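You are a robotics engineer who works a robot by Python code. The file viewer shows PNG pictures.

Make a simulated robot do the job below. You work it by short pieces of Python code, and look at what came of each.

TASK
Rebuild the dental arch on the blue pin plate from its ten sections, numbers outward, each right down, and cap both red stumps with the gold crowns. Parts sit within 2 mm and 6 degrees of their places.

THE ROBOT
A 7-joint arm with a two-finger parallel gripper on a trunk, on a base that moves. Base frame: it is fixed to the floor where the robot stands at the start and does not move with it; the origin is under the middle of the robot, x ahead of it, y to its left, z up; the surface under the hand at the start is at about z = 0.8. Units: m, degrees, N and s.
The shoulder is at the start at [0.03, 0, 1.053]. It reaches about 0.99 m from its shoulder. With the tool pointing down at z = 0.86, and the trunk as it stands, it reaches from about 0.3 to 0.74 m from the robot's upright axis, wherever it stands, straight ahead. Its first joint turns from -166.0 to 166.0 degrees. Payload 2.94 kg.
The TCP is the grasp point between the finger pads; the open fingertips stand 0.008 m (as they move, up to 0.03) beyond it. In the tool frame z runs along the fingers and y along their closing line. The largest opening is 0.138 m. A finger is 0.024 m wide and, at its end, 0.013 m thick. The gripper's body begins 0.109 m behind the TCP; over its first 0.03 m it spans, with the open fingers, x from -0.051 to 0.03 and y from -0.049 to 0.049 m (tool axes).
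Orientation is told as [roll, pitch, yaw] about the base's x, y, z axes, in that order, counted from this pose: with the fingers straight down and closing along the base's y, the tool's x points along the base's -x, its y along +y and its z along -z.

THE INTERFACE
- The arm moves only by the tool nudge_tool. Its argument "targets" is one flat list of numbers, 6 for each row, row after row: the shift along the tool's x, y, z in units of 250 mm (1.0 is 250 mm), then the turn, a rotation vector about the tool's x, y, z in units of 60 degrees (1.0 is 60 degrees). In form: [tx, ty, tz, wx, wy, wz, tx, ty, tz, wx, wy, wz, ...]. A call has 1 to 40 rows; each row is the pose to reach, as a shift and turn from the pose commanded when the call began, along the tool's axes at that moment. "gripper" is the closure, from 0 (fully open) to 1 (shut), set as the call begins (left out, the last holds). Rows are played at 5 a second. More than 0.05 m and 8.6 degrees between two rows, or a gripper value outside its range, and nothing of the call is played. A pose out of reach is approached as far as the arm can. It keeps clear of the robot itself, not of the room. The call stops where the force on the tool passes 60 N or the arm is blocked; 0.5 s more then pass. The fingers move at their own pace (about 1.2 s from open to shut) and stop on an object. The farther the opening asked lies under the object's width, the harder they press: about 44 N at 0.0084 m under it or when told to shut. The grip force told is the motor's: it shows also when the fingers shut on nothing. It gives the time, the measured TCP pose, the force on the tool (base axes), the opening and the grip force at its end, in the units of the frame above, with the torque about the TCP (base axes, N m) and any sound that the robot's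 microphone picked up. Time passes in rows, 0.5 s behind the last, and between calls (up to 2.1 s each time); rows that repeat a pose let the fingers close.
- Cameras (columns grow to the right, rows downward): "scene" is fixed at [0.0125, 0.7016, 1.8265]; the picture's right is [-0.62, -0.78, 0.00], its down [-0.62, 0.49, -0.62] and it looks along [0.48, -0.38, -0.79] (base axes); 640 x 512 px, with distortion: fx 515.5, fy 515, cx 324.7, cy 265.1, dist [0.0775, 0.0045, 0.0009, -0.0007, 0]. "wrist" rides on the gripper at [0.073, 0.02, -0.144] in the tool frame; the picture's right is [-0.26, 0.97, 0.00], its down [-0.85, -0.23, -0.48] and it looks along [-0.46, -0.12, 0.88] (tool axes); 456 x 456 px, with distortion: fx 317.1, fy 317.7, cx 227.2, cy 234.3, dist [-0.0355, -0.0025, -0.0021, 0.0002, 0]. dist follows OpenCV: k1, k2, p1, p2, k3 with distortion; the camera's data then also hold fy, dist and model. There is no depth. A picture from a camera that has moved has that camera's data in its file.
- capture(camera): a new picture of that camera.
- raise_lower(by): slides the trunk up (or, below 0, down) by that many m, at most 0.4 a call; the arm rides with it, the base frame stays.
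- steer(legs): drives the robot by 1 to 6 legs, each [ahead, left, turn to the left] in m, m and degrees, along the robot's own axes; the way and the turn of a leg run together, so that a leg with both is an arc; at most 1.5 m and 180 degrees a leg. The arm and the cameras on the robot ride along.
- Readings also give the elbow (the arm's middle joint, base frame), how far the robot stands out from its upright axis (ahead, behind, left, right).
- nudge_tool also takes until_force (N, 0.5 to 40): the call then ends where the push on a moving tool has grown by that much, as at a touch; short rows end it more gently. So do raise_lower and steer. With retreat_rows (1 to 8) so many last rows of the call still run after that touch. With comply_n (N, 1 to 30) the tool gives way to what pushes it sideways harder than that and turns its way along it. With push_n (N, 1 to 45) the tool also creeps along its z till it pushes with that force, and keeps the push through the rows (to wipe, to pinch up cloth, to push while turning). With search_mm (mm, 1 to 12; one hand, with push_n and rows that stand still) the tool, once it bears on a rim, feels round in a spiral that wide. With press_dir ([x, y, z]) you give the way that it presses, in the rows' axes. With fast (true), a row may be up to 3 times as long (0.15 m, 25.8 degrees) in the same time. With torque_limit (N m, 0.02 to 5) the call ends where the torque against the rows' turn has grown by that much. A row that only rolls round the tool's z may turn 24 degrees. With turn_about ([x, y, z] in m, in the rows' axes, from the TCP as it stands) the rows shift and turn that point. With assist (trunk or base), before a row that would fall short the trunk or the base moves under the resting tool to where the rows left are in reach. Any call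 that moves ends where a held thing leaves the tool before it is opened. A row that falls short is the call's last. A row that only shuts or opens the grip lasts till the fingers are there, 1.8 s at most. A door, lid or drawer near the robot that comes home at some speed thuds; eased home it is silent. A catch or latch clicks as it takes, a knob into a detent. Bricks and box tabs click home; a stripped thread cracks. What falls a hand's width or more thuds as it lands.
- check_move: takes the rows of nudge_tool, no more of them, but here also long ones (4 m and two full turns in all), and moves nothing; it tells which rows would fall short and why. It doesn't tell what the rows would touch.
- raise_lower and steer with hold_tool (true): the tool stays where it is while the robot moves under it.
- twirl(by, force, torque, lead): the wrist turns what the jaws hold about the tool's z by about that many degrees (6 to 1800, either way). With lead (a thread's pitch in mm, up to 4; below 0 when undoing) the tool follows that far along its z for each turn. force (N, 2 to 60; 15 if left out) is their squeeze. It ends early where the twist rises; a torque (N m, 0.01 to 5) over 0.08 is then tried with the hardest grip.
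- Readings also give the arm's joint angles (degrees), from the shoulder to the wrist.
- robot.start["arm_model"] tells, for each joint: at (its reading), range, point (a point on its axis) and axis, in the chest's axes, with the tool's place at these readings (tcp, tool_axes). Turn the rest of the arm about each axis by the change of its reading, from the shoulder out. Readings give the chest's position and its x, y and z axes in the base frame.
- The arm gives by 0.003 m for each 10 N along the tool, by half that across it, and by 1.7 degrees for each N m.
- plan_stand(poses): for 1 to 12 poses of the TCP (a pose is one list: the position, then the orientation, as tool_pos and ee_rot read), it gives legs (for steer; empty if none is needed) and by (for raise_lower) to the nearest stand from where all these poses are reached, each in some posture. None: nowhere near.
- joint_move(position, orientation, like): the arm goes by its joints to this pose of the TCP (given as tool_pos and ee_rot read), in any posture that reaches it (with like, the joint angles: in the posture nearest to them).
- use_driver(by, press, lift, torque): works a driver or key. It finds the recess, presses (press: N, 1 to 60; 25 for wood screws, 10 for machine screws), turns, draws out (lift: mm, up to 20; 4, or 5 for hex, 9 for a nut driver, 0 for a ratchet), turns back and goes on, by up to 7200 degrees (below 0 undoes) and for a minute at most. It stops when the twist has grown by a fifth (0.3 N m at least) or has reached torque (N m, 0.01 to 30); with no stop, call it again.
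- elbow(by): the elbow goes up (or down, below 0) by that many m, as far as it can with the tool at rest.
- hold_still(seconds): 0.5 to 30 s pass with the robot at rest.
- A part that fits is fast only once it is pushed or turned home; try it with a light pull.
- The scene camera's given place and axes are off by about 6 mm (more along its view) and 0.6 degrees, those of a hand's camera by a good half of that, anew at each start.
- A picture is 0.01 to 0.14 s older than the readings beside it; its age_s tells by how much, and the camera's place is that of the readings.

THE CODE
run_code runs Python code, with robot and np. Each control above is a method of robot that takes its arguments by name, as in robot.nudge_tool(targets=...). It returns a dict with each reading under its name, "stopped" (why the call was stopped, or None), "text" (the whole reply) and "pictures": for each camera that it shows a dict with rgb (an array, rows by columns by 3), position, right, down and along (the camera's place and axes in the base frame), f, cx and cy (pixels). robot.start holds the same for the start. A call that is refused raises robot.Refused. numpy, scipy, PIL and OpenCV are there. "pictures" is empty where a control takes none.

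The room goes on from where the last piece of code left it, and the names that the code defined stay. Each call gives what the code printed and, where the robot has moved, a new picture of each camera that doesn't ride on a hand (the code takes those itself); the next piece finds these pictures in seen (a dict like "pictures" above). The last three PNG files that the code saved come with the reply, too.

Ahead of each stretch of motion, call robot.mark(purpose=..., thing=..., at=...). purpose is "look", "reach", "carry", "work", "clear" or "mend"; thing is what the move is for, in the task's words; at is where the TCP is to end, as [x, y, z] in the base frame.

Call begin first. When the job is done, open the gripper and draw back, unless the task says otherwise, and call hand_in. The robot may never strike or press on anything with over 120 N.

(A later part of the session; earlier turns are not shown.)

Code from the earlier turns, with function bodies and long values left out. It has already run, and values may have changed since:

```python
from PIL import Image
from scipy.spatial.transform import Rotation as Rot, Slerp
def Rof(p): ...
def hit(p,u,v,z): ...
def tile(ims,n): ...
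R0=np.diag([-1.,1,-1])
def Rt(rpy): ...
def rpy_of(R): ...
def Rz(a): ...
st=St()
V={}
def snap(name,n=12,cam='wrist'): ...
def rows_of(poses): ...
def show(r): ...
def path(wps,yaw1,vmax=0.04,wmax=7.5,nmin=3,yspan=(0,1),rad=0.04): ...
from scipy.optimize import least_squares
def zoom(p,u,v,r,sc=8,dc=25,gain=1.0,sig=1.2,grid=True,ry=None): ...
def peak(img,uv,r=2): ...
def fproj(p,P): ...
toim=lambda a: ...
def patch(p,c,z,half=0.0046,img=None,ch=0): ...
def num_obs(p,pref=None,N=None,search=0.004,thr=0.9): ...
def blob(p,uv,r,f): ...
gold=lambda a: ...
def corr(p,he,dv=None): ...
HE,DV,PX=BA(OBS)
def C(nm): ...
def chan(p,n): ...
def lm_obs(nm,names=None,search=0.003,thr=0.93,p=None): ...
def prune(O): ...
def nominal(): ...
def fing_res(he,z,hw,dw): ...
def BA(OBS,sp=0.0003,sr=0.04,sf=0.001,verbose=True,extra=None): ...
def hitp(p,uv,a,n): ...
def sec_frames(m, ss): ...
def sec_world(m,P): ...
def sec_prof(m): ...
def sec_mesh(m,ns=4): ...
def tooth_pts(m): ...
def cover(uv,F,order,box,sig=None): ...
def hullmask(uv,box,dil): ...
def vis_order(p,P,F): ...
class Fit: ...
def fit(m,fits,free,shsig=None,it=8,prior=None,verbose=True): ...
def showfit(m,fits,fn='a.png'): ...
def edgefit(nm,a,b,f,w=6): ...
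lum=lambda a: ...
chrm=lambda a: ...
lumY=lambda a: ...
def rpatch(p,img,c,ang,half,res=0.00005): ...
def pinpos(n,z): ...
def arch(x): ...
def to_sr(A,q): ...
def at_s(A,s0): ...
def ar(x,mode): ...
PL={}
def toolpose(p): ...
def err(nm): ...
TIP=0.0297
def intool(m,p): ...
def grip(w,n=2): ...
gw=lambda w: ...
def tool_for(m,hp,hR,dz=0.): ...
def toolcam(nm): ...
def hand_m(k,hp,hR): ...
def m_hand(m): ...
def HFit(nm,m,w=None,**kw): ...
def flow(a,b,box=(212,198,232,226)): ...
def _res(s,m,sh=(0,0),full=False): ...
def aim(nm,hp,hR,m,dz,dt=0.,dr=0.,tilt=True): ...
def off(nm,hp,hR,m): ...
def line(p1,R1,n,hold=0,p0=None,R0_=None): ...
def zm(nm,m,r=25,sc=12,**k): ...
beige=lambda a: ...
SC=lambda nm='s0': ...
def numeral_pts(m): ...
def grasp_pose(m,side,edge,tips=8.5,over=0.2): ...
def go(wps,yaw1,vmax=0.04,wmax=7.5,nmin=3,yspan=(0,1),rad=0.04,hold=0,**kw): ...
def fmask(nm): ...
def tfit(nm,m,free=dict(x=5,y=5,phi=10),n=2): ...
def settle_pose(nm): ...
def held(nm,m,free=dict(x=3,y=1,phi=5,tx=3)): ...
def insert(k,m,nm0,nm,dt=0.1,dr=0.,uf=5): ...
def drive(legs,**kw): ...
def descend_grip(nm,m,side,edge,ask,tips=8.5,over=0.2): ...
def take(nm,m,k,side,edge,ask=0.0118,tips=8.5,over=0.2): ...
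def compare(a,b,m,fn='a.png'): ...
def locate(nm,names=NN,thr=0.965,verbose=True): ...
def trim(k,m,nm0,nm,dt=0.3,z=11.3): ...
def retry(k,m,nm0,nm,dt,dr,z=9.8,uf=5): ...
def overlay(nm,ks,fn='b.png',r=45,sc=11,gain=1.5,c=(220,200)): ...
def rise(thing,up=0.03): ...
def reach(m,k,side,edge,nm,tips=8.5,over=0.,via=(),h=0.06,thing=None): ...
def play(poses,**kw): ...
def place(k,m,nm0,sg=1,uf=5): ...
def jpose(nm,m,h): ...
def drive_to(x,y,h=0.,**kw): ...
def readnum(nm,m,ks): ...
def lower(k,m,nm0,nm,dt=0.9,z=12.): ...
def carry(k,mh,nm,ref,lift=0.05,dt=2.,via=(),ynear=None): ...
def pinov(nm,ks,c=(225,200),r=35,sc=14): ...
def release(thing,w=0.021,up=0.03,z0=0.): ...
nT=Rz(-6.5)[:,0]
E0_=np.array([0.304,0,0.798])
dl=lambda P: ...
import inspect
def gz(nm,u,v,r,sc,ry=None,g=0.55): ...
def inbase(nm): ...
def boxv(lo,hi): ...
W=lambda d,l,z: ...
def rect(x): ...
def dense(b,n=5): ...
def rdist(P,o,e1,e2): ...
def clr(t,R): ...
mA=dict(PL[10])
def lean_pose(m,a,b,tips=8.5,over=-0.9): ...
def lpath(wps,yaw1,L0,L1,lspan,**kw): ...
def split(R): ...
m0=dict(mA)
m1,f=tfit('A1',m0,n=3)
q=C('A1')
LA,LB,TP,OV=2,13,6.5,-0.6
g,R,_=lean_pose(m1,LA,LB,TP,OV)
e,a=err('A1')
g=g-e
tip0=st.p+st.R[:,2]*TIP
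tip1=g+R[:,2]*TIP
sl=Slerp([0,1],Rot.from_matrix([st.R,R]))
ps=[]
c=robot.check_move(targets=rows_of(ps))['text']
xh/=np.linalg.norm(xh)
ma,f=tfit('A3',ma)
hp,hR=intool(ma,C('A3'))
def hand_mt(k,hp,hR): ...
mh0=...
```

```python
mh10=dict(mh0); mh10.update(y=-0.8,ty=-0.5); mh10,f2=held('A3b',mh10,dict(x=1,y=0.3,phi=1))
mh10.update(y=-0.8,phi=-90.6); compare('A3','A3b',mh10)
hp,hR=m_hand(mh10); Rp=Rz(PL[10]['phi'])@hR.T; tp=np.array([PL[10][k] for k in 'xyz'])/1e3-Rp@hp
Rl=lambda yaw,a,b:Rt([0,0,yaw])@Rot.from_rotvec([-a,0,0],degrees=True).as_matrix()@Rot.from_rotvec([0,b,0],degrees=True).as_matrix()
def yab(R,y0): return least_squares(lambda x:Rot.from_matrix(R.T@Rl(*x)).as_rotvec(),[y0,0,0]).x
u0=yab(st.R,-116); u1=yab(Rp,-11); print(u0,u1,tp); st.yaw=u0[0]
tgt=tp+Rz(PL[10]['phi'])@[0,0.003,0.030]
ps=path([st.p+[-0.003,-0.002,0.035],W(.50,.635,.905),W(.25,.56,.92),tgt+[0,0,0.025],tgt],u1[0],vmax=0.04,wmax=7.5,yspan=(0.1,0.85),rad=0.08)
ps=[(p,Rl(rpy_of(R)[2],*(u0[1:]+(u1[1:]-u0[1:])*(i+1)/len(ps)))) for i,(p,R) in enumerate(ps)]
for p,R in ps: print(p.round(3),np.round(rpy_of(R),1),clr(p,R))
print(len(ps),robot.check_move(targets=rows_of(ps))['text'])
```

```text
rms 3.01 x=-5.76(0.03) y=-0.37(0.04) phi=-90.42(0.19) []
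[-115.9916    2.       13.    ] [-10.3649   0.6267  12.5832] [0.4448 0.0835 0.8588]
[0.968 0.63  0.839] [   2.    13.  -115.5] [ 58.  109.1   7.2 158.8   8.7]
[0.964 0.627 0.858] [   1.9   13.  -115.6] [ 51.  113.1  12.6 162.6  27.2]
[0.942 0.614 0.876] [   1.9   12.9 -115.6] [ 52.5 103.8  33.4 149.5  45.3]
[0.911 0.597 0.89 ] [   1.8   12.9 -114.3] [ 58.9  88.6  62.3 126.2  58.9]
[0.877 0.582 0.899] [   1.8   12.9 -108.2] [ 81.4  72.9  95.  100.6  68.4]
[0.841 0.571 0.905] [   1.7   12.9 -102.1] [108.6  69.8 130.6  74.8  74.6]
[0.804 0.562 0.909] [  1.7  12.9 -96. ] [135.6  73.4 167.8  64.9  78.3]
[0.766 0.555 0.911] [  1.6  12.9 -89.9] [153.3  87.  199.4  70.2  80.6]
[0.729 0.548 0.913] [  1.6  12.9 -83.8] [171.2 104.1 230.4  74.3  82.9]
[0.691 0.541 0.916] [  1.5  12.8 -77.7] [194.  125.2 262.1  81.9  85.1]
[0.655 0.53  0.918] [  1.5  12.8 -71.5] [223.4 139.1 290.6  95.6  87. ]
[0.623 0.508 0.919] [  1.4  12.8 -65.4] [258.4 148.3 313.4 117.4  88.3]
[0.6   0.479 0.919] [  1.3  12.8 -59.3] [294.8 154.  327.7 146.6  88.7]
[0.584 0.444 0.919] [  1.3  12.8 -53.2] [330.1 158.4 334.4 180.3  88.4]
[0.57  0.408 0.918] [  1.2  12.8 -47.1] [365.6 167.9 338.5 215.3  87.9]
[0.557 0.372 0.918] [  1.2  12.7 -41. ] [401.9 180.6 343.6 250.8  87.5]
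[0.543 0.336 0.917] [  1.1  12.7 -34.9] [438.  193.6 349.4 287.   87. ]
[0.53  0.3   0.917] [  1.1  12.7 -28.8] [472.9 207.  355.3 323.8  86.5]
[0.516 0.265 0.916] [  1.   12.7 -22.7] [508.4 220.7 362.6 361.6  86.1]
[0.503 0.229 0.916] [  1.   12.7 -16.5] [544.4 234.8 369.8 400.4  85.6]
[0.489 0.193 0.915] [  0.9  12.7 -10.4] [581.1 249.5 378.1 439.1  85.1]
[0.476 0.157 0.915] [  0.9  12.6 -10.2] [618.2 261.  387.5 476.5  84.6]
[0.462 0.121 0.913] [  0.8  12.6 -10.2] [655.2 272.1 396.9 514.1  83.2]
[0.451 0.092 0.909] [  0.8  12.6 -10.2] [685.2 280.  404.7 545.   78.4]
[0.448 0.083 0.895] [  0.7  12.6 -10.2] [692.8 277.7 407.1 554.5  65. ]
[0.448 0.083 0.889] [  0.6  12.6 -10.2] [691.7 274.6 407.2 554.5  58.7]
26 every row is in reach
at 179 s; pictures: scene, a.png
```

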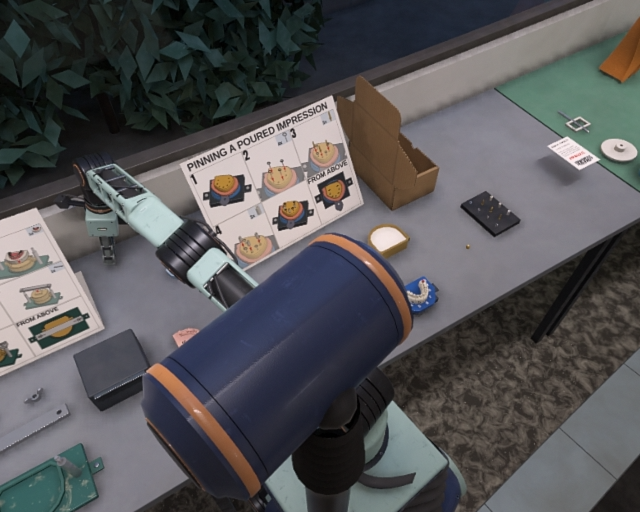

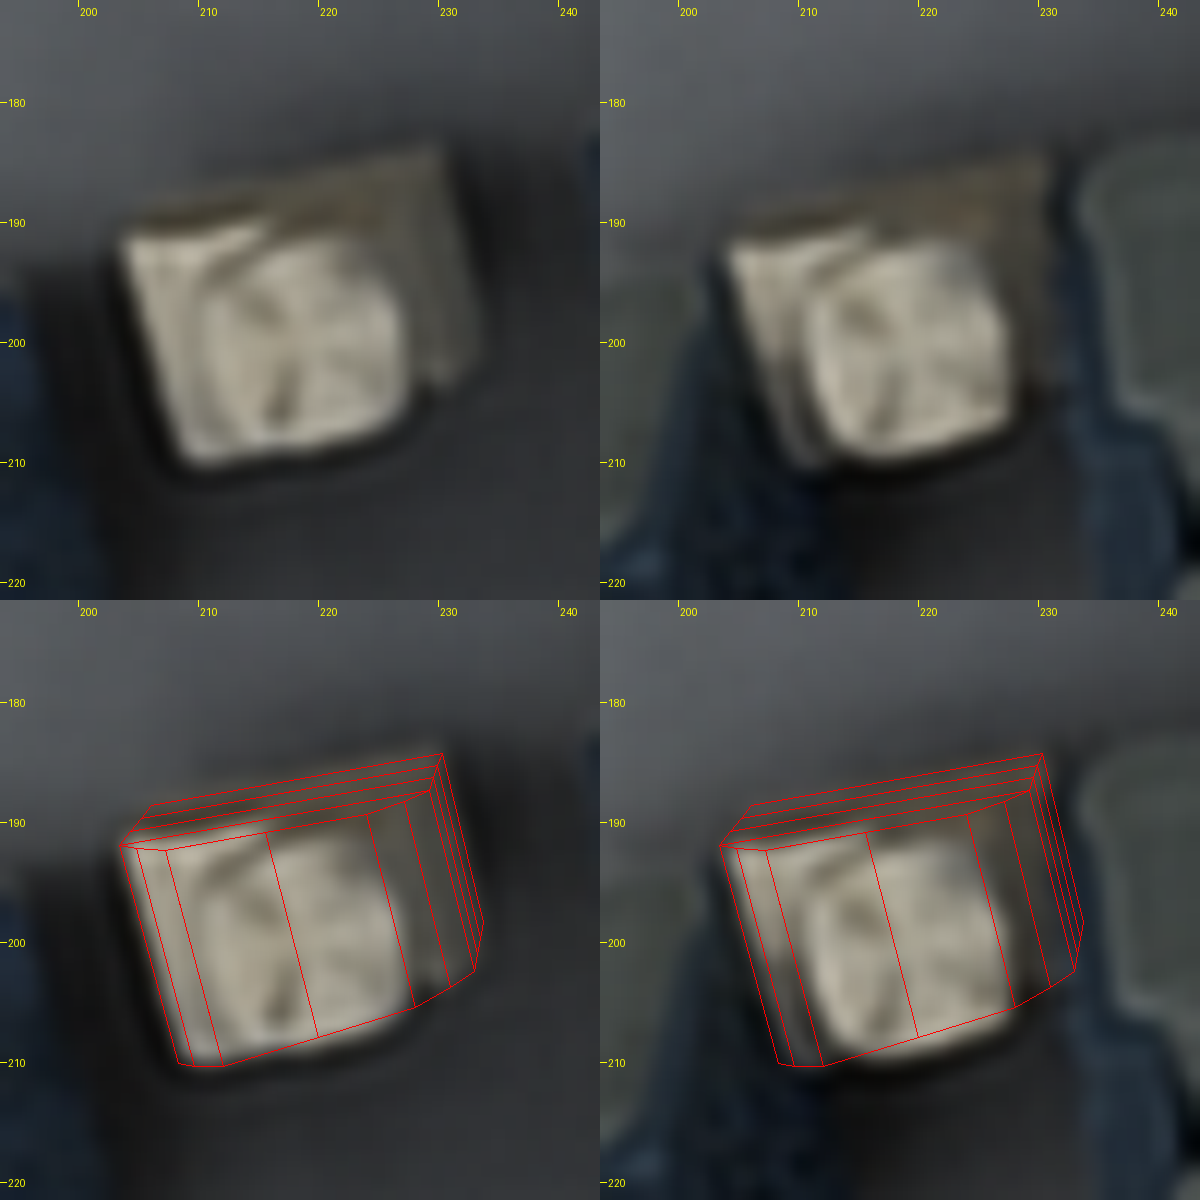

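```python
robot.mark(purpose='carry',thing='section 10',at=[float(x) for x in tp])
play(ps+ps[-1:]); st.yaw=u1[0]
snap('P10',14); locate('P10'); off('P10',hp,hR,PL[10]); compare('A3b','P10',mh10); print(err('P10'))
overlay('P10',range(1,10),'b.png',r=65,sc=7,c=(240,170),gain=1.3)
toim(V['P10']['img']).resize((912,912),Image.BICUBIC).save('w.png')
```

```text
t 184.8 pos [0.4462, 0.0831, 0.8881] rot [0.5, 12.7, -10.5] F [0.6, -0.6, 0.1] T [-0.03, 0.04, 0.02] w 0.0151 g 13.4 stop None
   cmd [0.4478 0.083  0.8888] [  0.6422  12.5824 -10.225 ] q [39.1, 28.5, -23.1, 104.5, 1.9, 57.7, -50.7] trunk [-0.274, 0.18]
   > joints allow a turn about the tool's z of: [270.0, -170.0]
P10 [('n5', 0.976), ('n6', 0.987)] dv [0.53 0.33 0.39] 0.42 [ 0. -0.  0.] rms 0.028
P10 offset radial,tang,z [ 0.11  1.55 29.93] rot [-0.04 -0.01 -0.24]
(array([-0.0014,  0.0001, -0.0001]), array([-0.0036,  0.0373, -0.2412]))
at 185 s; pictures: scene, a.png, b.png, w.png
```

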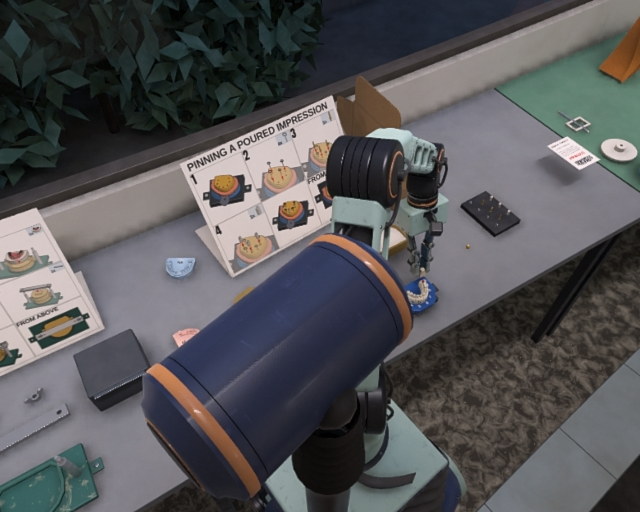

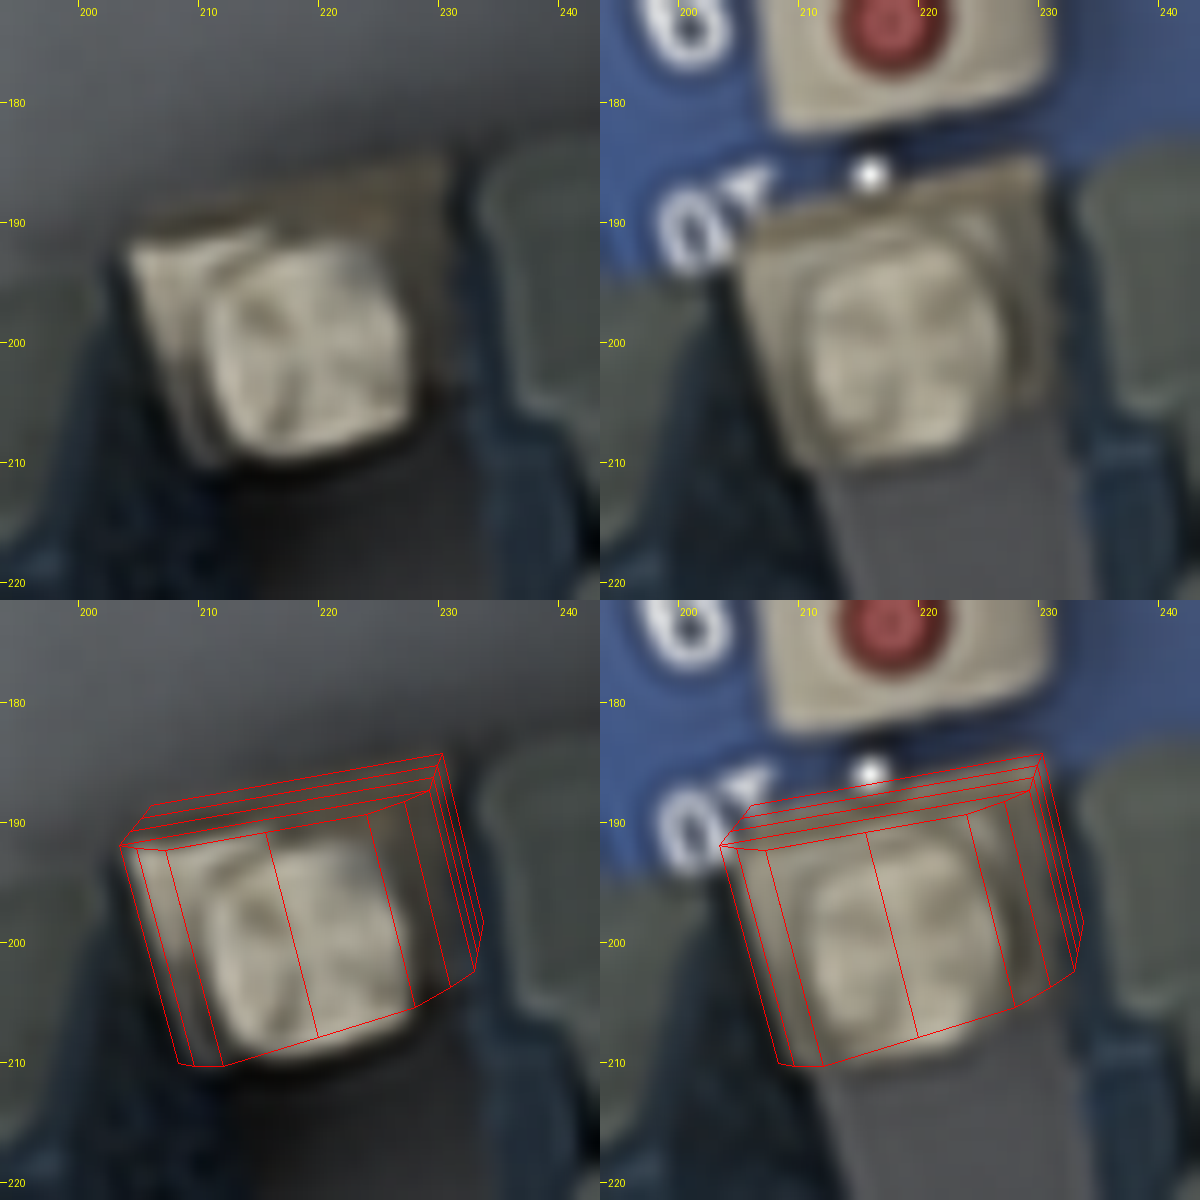

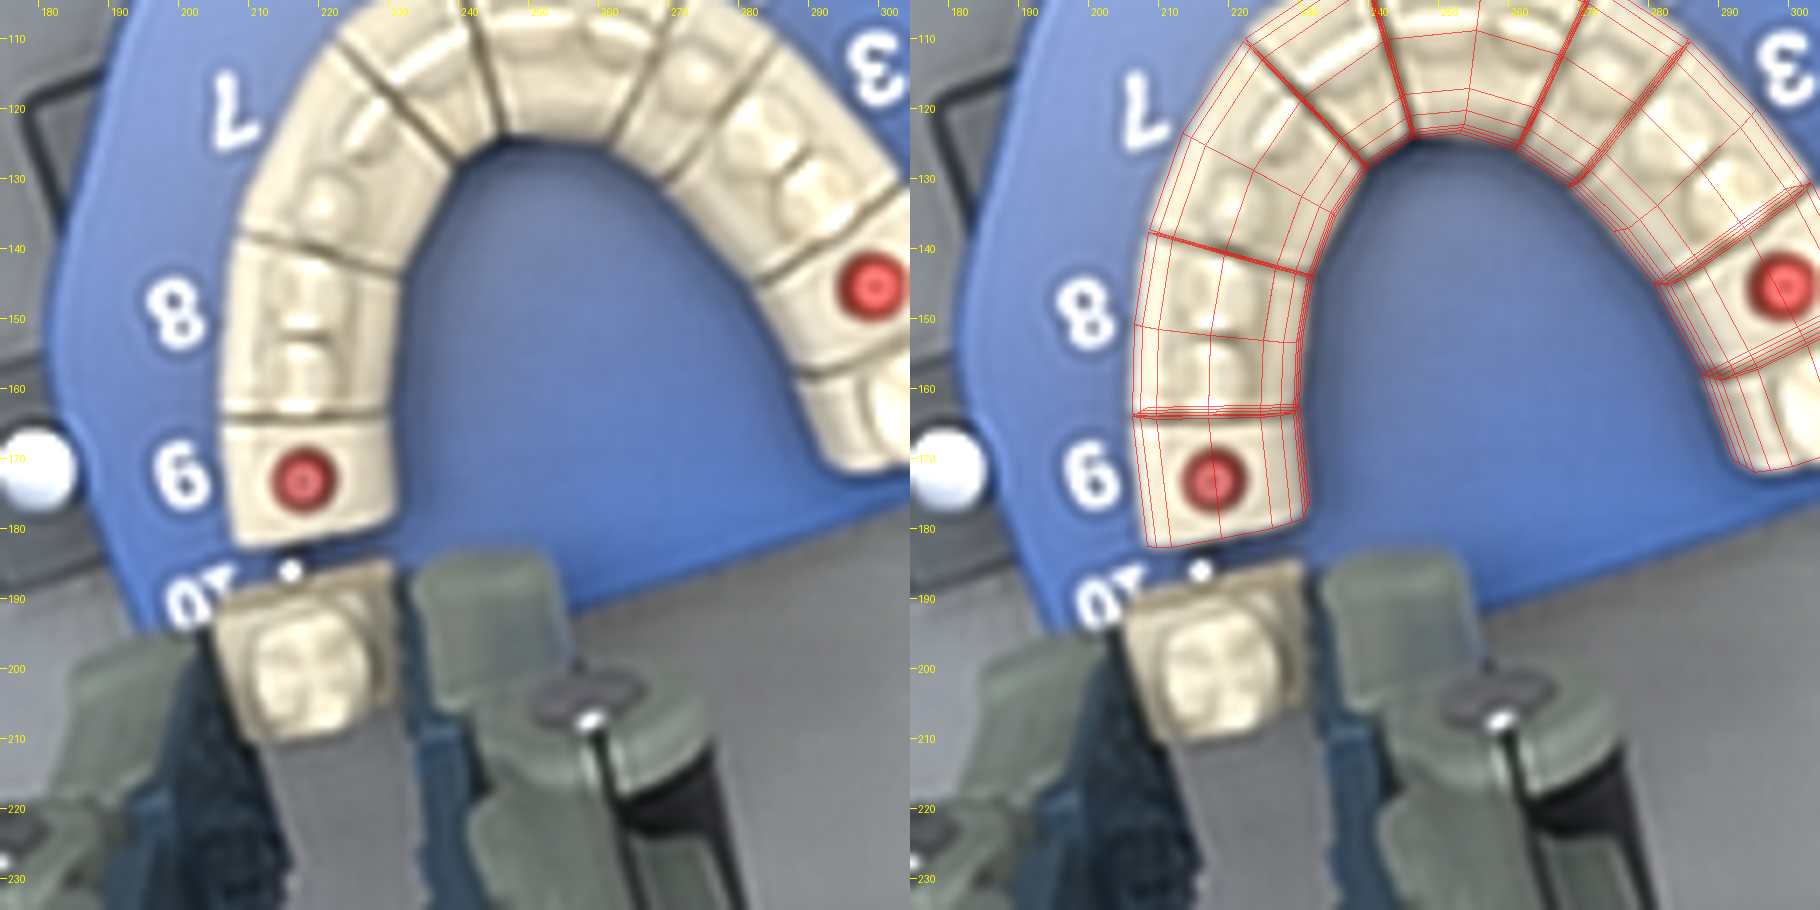

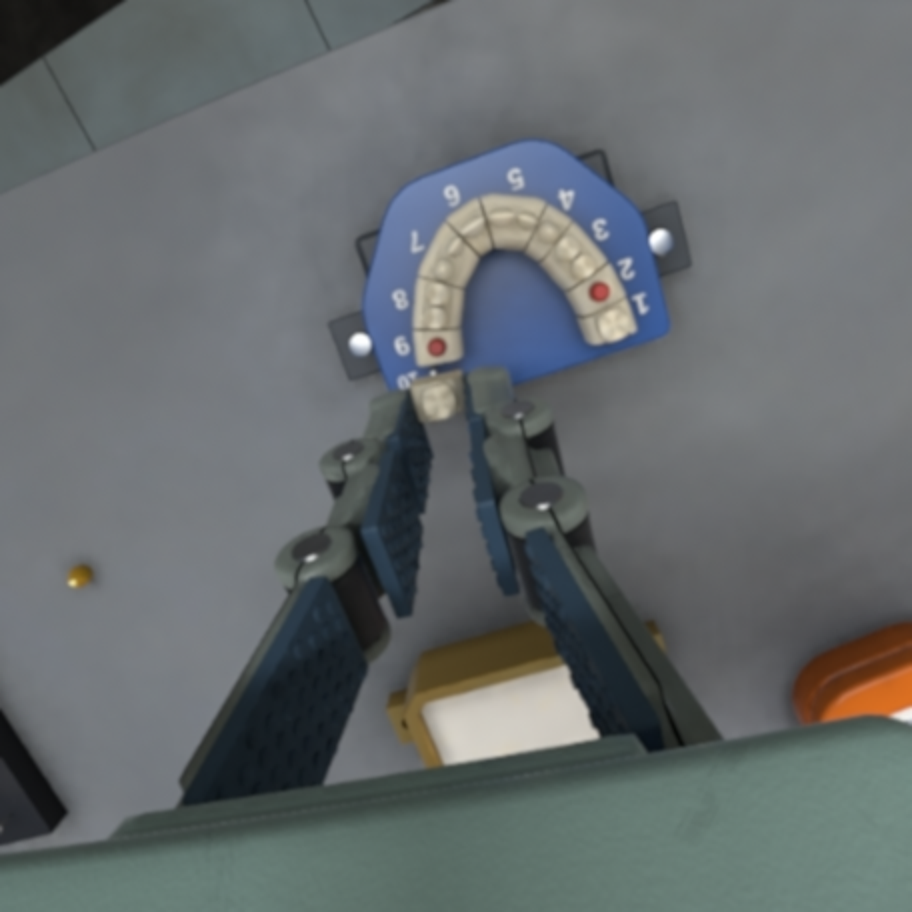

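```python
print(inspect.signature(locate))
mh10.update(x=-5.65,y=-0.6,ty=0.); hp,hR=m_hand(mh10)
locate('P10',thr=0.9); off('P10',hp,hR,PL[10])
p1,R1=aim('P10',hp,hR,PL[10],12.,dt=0.8,tilt=True); h=st.p[2]-p1[2]; tg=Rz(PL[10]['phi'])[:,1]
play([(p1+tg*a*1e-3+[0,0,h*b],R1) for a,b in ((0.7,.75),(.5,.35),(0,.08),(0,0),(0,0))])
snap('P10l',12); locate('P10l',thr=0.9); off('P10l',hp,hR,PL[10]); compare('P10','P10l',mh10); overlay('P10l',[8,9],'b.png',r=35,sc=12,c=(220,190),gain=1.3)
```

```text
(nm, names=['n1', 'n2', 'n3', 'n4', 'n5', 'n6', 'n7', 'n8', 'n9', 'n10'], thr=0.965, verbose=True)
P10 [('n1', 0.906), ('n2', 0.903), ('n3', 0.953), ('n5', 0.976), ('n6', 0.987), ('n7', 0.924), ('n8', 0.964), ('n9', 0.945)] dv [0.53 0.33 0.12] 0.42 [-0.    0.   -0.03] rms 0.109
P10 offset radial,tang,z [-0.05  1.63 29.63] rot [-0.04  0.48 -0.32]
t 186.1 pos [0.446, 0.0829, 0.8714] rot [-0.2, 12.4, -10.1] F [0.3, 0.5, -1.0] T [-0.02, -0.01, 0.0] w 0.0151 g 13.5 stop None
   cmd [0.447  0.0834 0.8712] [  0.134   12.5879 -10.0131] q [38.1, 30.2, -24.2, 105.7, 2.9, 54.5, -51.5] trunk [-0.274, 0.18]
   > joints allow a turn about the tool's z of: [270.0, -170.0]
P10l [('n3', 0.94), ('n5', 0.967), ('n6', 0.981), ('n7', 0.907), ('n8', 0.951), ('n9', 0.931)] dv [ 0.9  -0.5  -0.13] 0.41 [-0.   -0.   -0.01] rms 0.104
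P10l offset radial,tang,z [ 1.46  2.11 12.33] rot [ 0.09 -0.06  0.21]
at 186 s; pictures: scene, a.png, b.png
```

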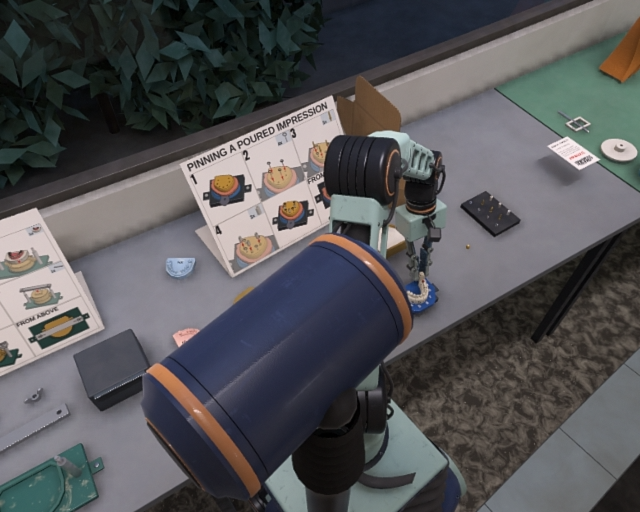

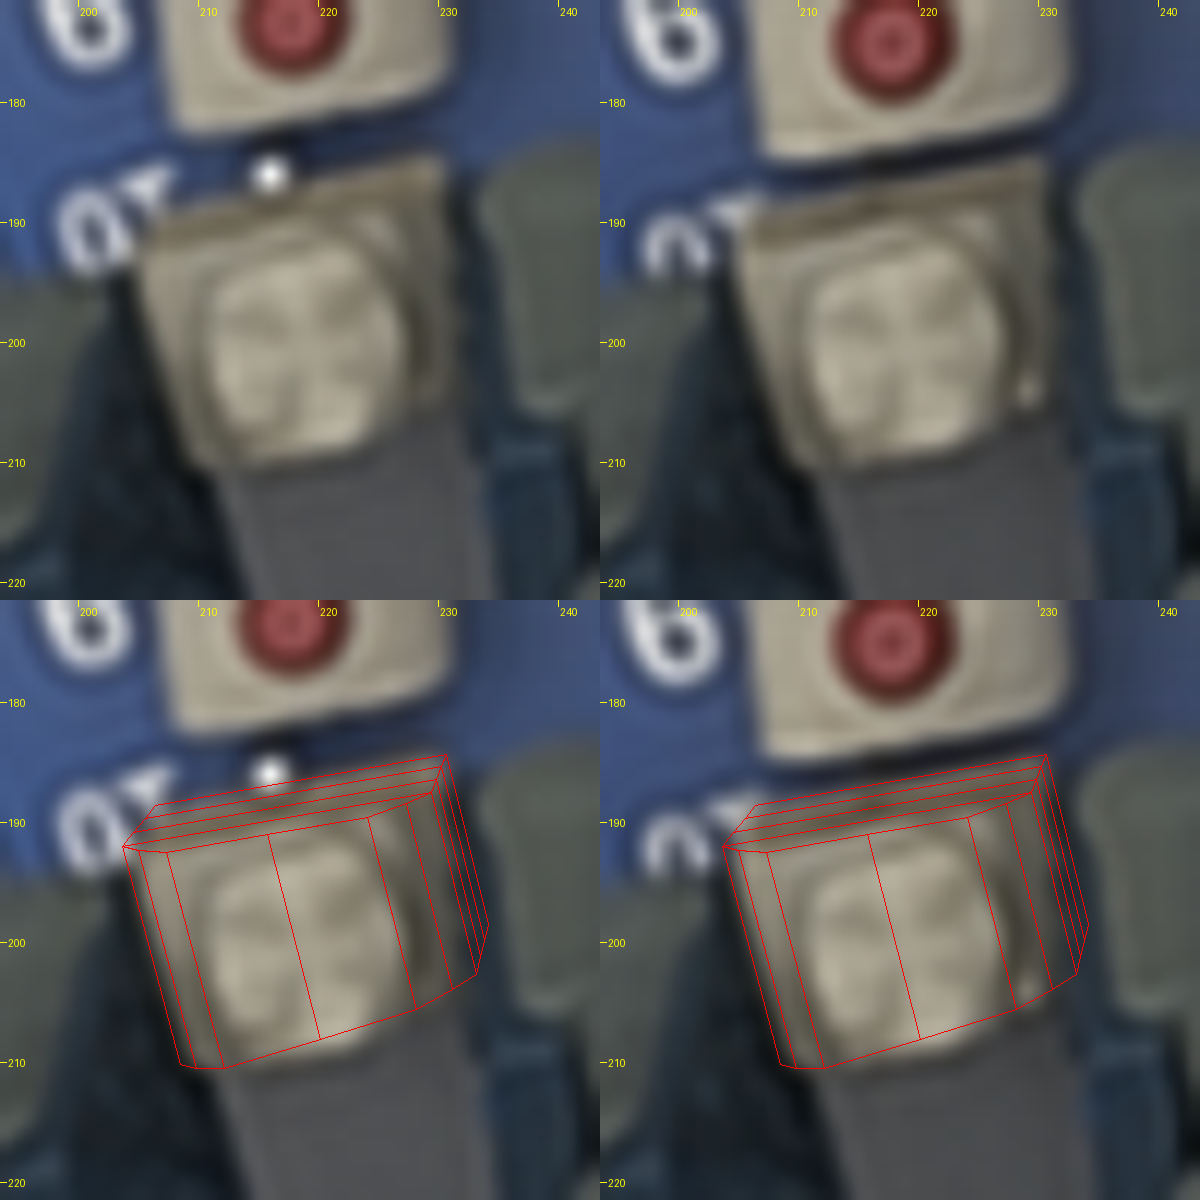

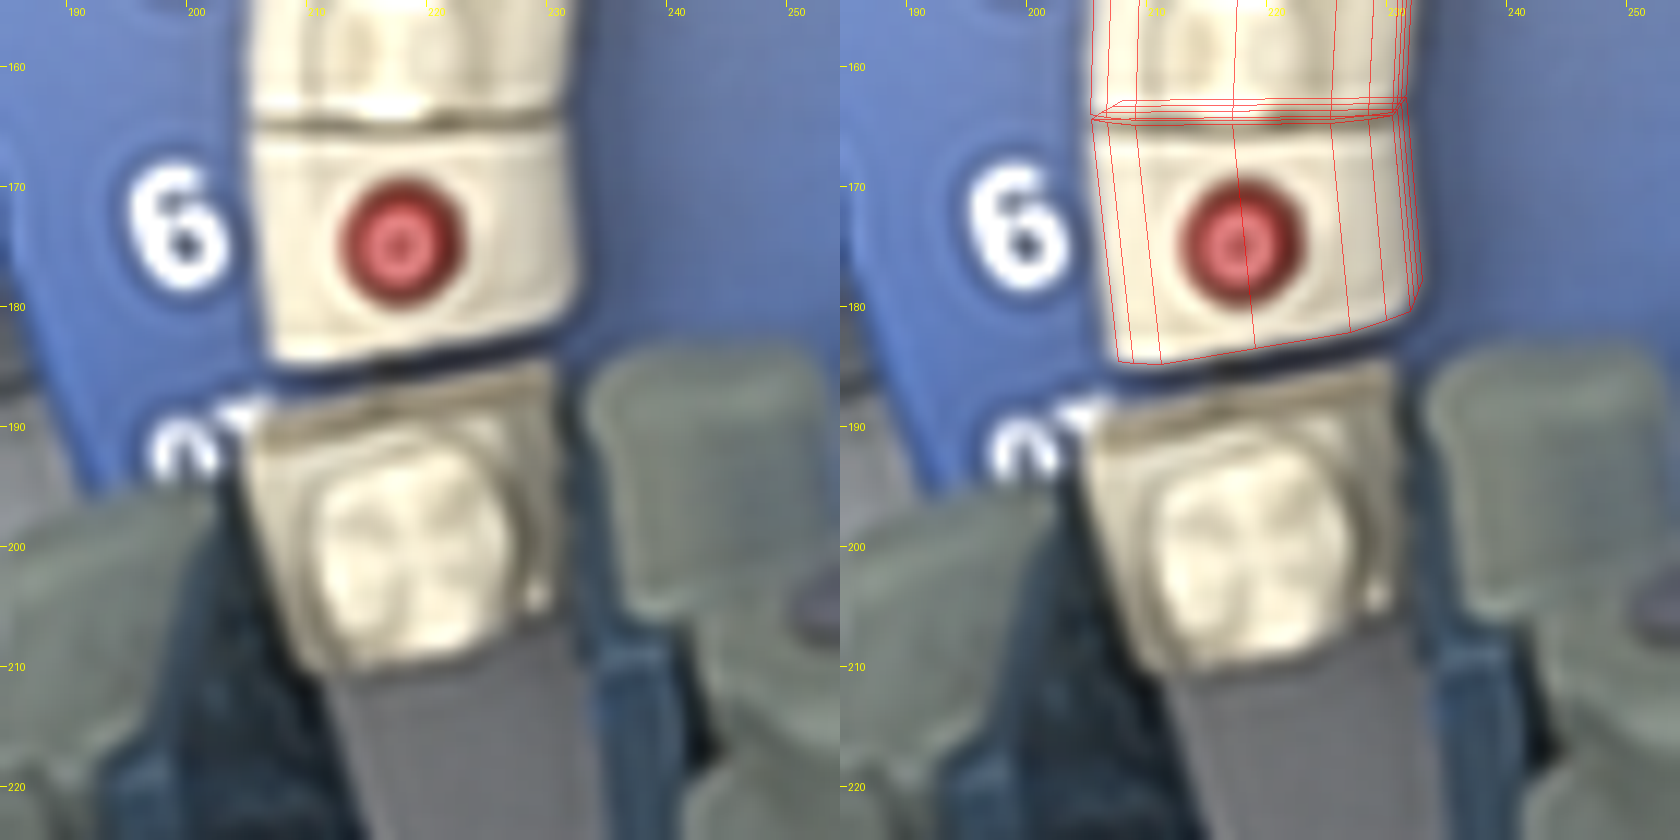

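```python
d,_=off('P10l',hp,hR,PL[10]); Rm=Rz(PL[10]['phi'])
play(line(st.p+Rm@(np.array([0,0.35,11.5])-d)/1e3,st.R,2)); snap('P10t',10); locate('P10t',thr=0.9); d,_=off('P10t',hp,hR,PL[10]); nm='P10t'
if abs(d[0])<1.0 and abs(d[1])<1.3:
    p1=st.p+Rm@(np.array([0,0.15,11.])-d)/1e3; p2=p1-[0,0,0.014]
    play(line(p1,st.R,1)+line(p2,st.R,9,p0=p1,R0_=st.R),until_force=5)
    nm='P10i'; snap(nm,12); locate(nm,thr=0.9); off(nm,hp,hR,PL[10])
compare('P10l',nm,mh10); overlay(nm,[8,9,10],'b.png',r=35,sc=12,c=(220,190),gain=1.3)
```

```text
P10l offset radial,tang,z [ 1.46  2.11 12.33] rot [ 0.09 -0.06  0.21]
t 186.9 pos [0.4454, 0.0832, 0.8709] rot [-0.2, 12.3, -10.1] F [0.4, 1.0, -0.5] T [0.02, 0.0, 0.02] w 0.0151 g 13.4 stop None
   cmd [0.4455 0.0852 0.8704] [  0.134   12.5879 -10.0131] q [38.1, 30.0, -24.2, 106.2, 2.9, 54.2, -51.5] trunk [-0.274, 0.18]
   > joints allow a turn about the tool's z of: [270.0, -170.0]
P10t [('n1', 0.911), ('n3', 0.95), ('n5', 0.973), ('n6', 0.98), ('n7', 0.926), ('n8', 0.951), ('n9', 0.915)] dv [ 0.48 -0.49 -0.96] -0.1 [-0.01  0.   -0.04] rms 0.146
P10t offset radial,tang,z [ 0.16  1.24 11.46] rot [ 0.31 -0.23  0.23]
t 189.5 pos [0.4436, 0.0843, 0.8588] rot [-0.3, 12.4, -10.1] F [-1.7, -2.4, 1.9] T [-0.05, 0.04, 0.01] w 0.0151 g 13.8 stop stopped in row 10: the force on the tool changed by as much as was asked; the commanded pose now lies on the row's line, as far along as the tool got
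   cmd [0.4445 0.0856 0.8588] [  0.134   12.5879 -10.0131] q [38.2, 31.0, -23.9, 106.7, 3.1, 52.6, -51.4] trunk [-0.274, 0.18]
   > joints allow a turn about the tool's z of: [270.0, -170.0]
   > stopped in row 10: the force on the tool changed by as much as was asked; the commanded pose now lies on the row's line, as far along as the tool got
P10i [('n3', 0.949), ('n5', 0.974), ('n6', 0.977), ('n7', 0.915), ('n8', 0.93)] dv [ 0.03 -0.64  0.14] 0.3 [-0.    0.   -0.01] rms 0.087
P10i offset radial,tang,z [ 0.11 -0.12  0.22] rot [ 0.1  -0.1   0.27]
at 189 s; pictures: scene, a.png, b.png
```

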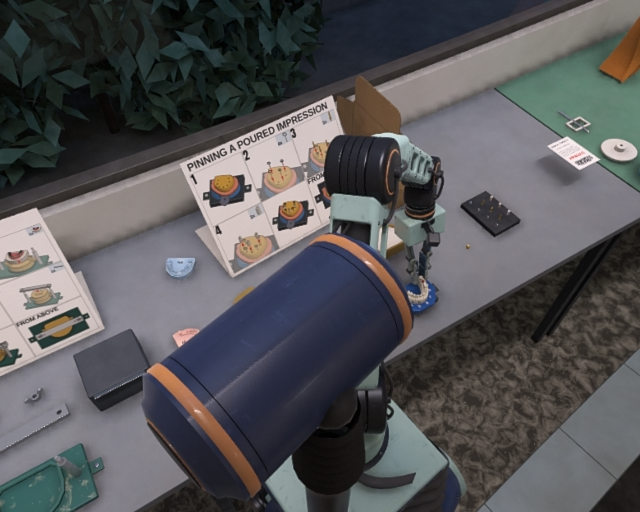

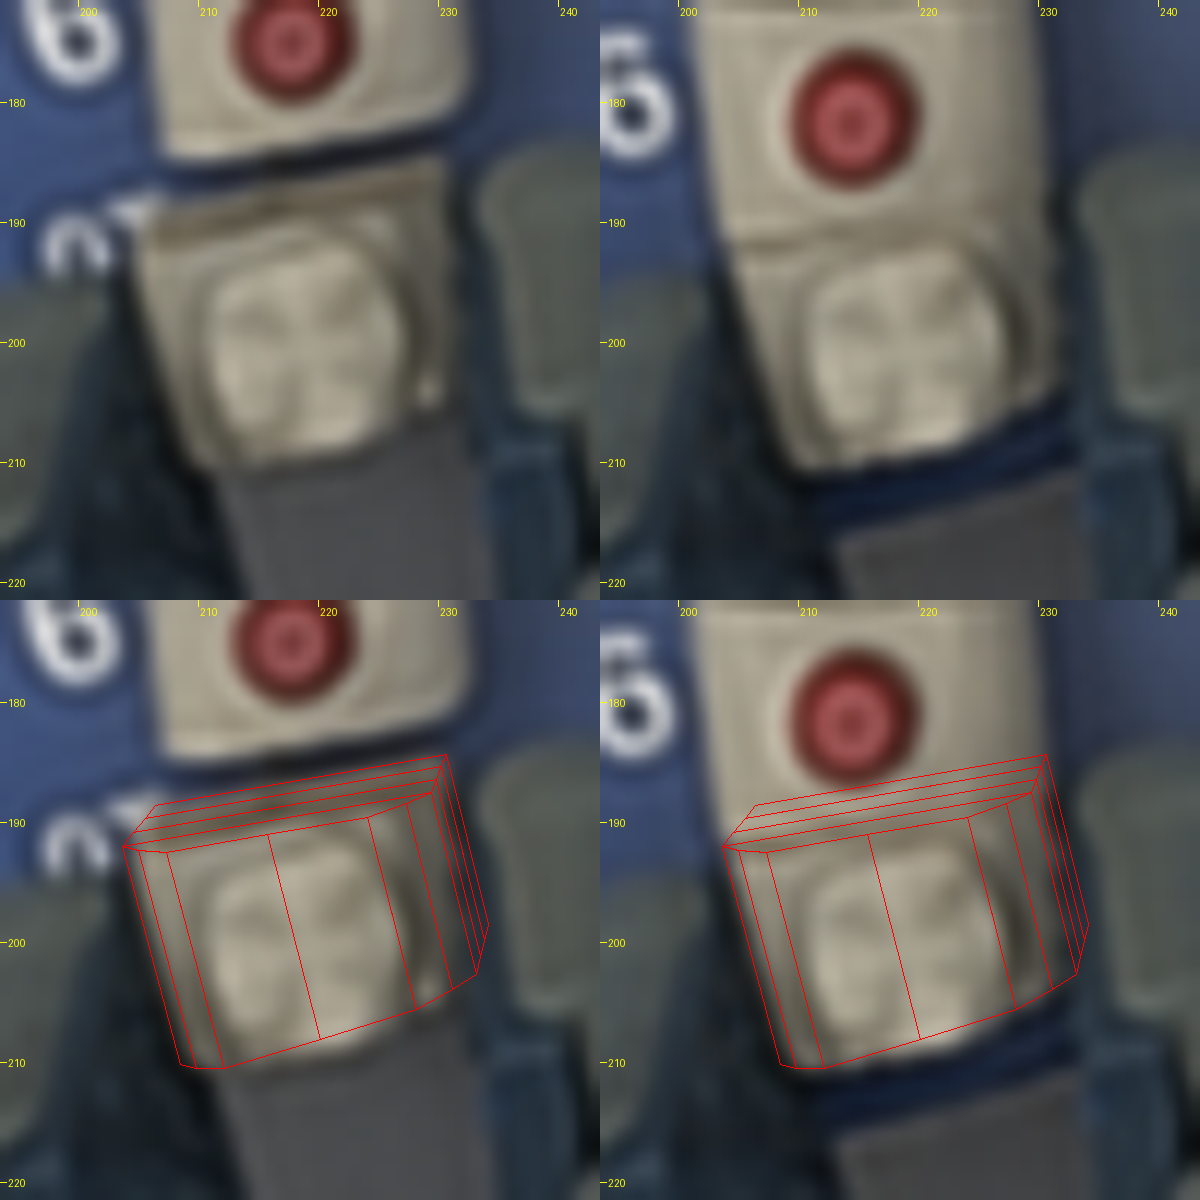

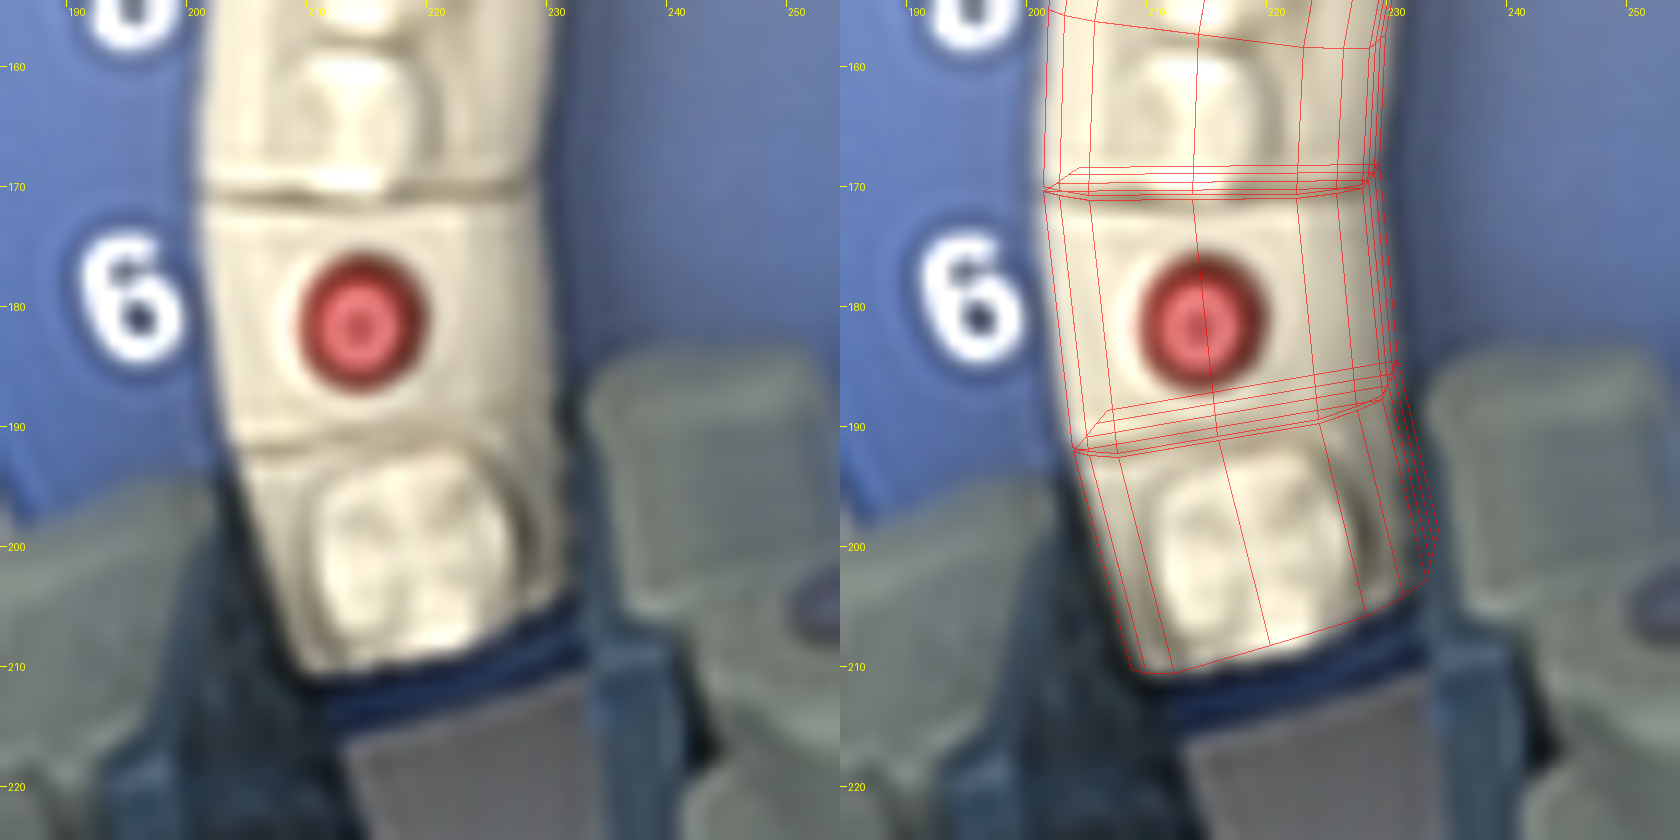

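```python
p1=st.p+[0,-0.0005,0.035]; robot.mark(purpose='clear',thing='section 10',at=[float(x) for x in p1])
play([(st.p+np.array([0,-0.0005,0.035*f]),st.R) for f in (0,0.12,0.5,1)],gripper=gw(0.021))
snap('P10r',14); locate('P10r',thr=0.9); overlay('P10r',range(1,11),'b.png',r=65,sc=7,c=(255,150),gain=1.2)
ims=[]
for c in ('c1','c2'):
    L=[]
    for nm,p in V.items():
        if p['rgb'].shape[1]!=456: continue
        Q=(PX[c]-p['position'])@Rof(p); uv=fproj(C(nm),PX[c])[0]
        if Q[2]>0 and 12<uv[0]<444 and 12<uv[1]<380 and abs(Q[0]/Q[2])<0.8 and abs(Q[1]/Q[2])<0.8:
            a=p['img'][int(uv[1])-8:int(uv[1])+8,int(uv[0])-8:int(uv[0])+8]
            if (gold(a)>0.3).sum()>20: L.append((Q[2],nm,uv,np.degrees(np.arccos((p['position'][2]-PX[c][2])/np.linalg.norm(Q)))))
    L.sort(key=lambda t:t[0]); print(c,PX[c],[(n,round(z,3),round(a)) for z,n,uv,a in L])
    for z,nm,uv,a in L[:4]: ims.append(zoom(V[nm],*uv,14,12,gain=1.4,dc=15))
tile(ims,4).save('a.png')
```

```text
t 191.4 pos [0.4449, 0.0867, 0.8952] rot [-0.3, 12.4, -10.1] F [-0.8, 0.0, 0.0] T [-0.03, 0.0, 0.05] w 0.0209 g 0.1 stop None
   cmd [0.4445 0.0851 0.8938] [  0.134   12.5879 -10.0131] q [37.4, 27.5, -24.7, 105.3, 1.7, 57.4, -50.9] trunk [-0.274, 0.18]
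   > joints allow a turn about the tool's z of: [270.0, -170.0]
P10r [('n1', 0.96), ('n2', 0.94), ('n3', 0.968), ('n4', 0.932), ('n5', 0.983), ('n6', 0.986), ('n7', 0.913), ('n8', 0.953), ('n9', 0.917)] dv [-0.5  -1.74 -0.64] -0.34 [-0.    0.    0.03] rms 0.109
c1 [0.5081 0.3472 0.8001] [('B2', np.float64(0.158), 8), ('B1', np.float64(0.158), 8), ('B0', np.float64(0.185), 7), ('D1a', np.float64(0.245), 45), ('D1b', np.float64(0.245), 45), ('C1a', np.float64(0.254), 48), ('C1b', np.float64(0.254), 48), ('D1', np.float64(0.265), 43), ('C1', np.float64(0.266), 46), ('C0', np.float64(0.28), 41), ('B6', np.float64(0.299), 52), ('B3', np.float64(0.305), 53), ('B4', np.float64(0.305), 53), ('B5', np.float64(0.306), 53), ('H6', np.float64(0.311), 57), ('H5', np.float64(0.313), 57), ('H4', np.float64(0.315), 57), ('H3b', np.float64(0.318), 56), ('H3', np.float64(0.32), 56), ('B11', np.float64(0.322), 51), ('H2', np.float64(0.334), 55)]
c2 [ 0.4453 -0.1035  0.803 ] [('G1a', np.float64(0.154), 27), ('G1b', np.float64(0.154), 27), ('G1', np.float64(0.173), 25), ('H1a', np.float64(0.185), 30), ('H1b', np.float64(0.185), 30), ('I1b', np.float64(0.189), 41), ('I1a', np.float64(0.189), 41), ('H1', np.float64(0.203), 28), ('I1', np.float64(0.208), 37), ('I0', np.float64(0.242), 19), ('P10i', np.float64(0.248), 46), ('P10l', np.float64(0.259), 44), ('P10t', np.float64(0.26), 44), ('E2i', np.float64(0.274), 50), ('P10', np.float64(0.274), 42), ('C3', np.float64(0.279), 52), ('E2t', np.float64(0.283), 49), ('P10r', np.float64(0.284), 41), ('E2l', np.float64(0.284), 49), ('D2i', np.float64(0.29), 52), ('C2', np.float64(0.294), 50), ('E2', np.float64(0.299), 47), ('C5', np.float64(0.301), 49), ('D2l', np.float64(0.303), 50), ('E5', np.float64(0.305), 46), ('w1', np.float64(0.308), 41), ('D2',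 np.float64(0.315), 48), ('D5', np.float64(0.321), 48)]
at 191 s; pictures: scene, b.png, a.png
```

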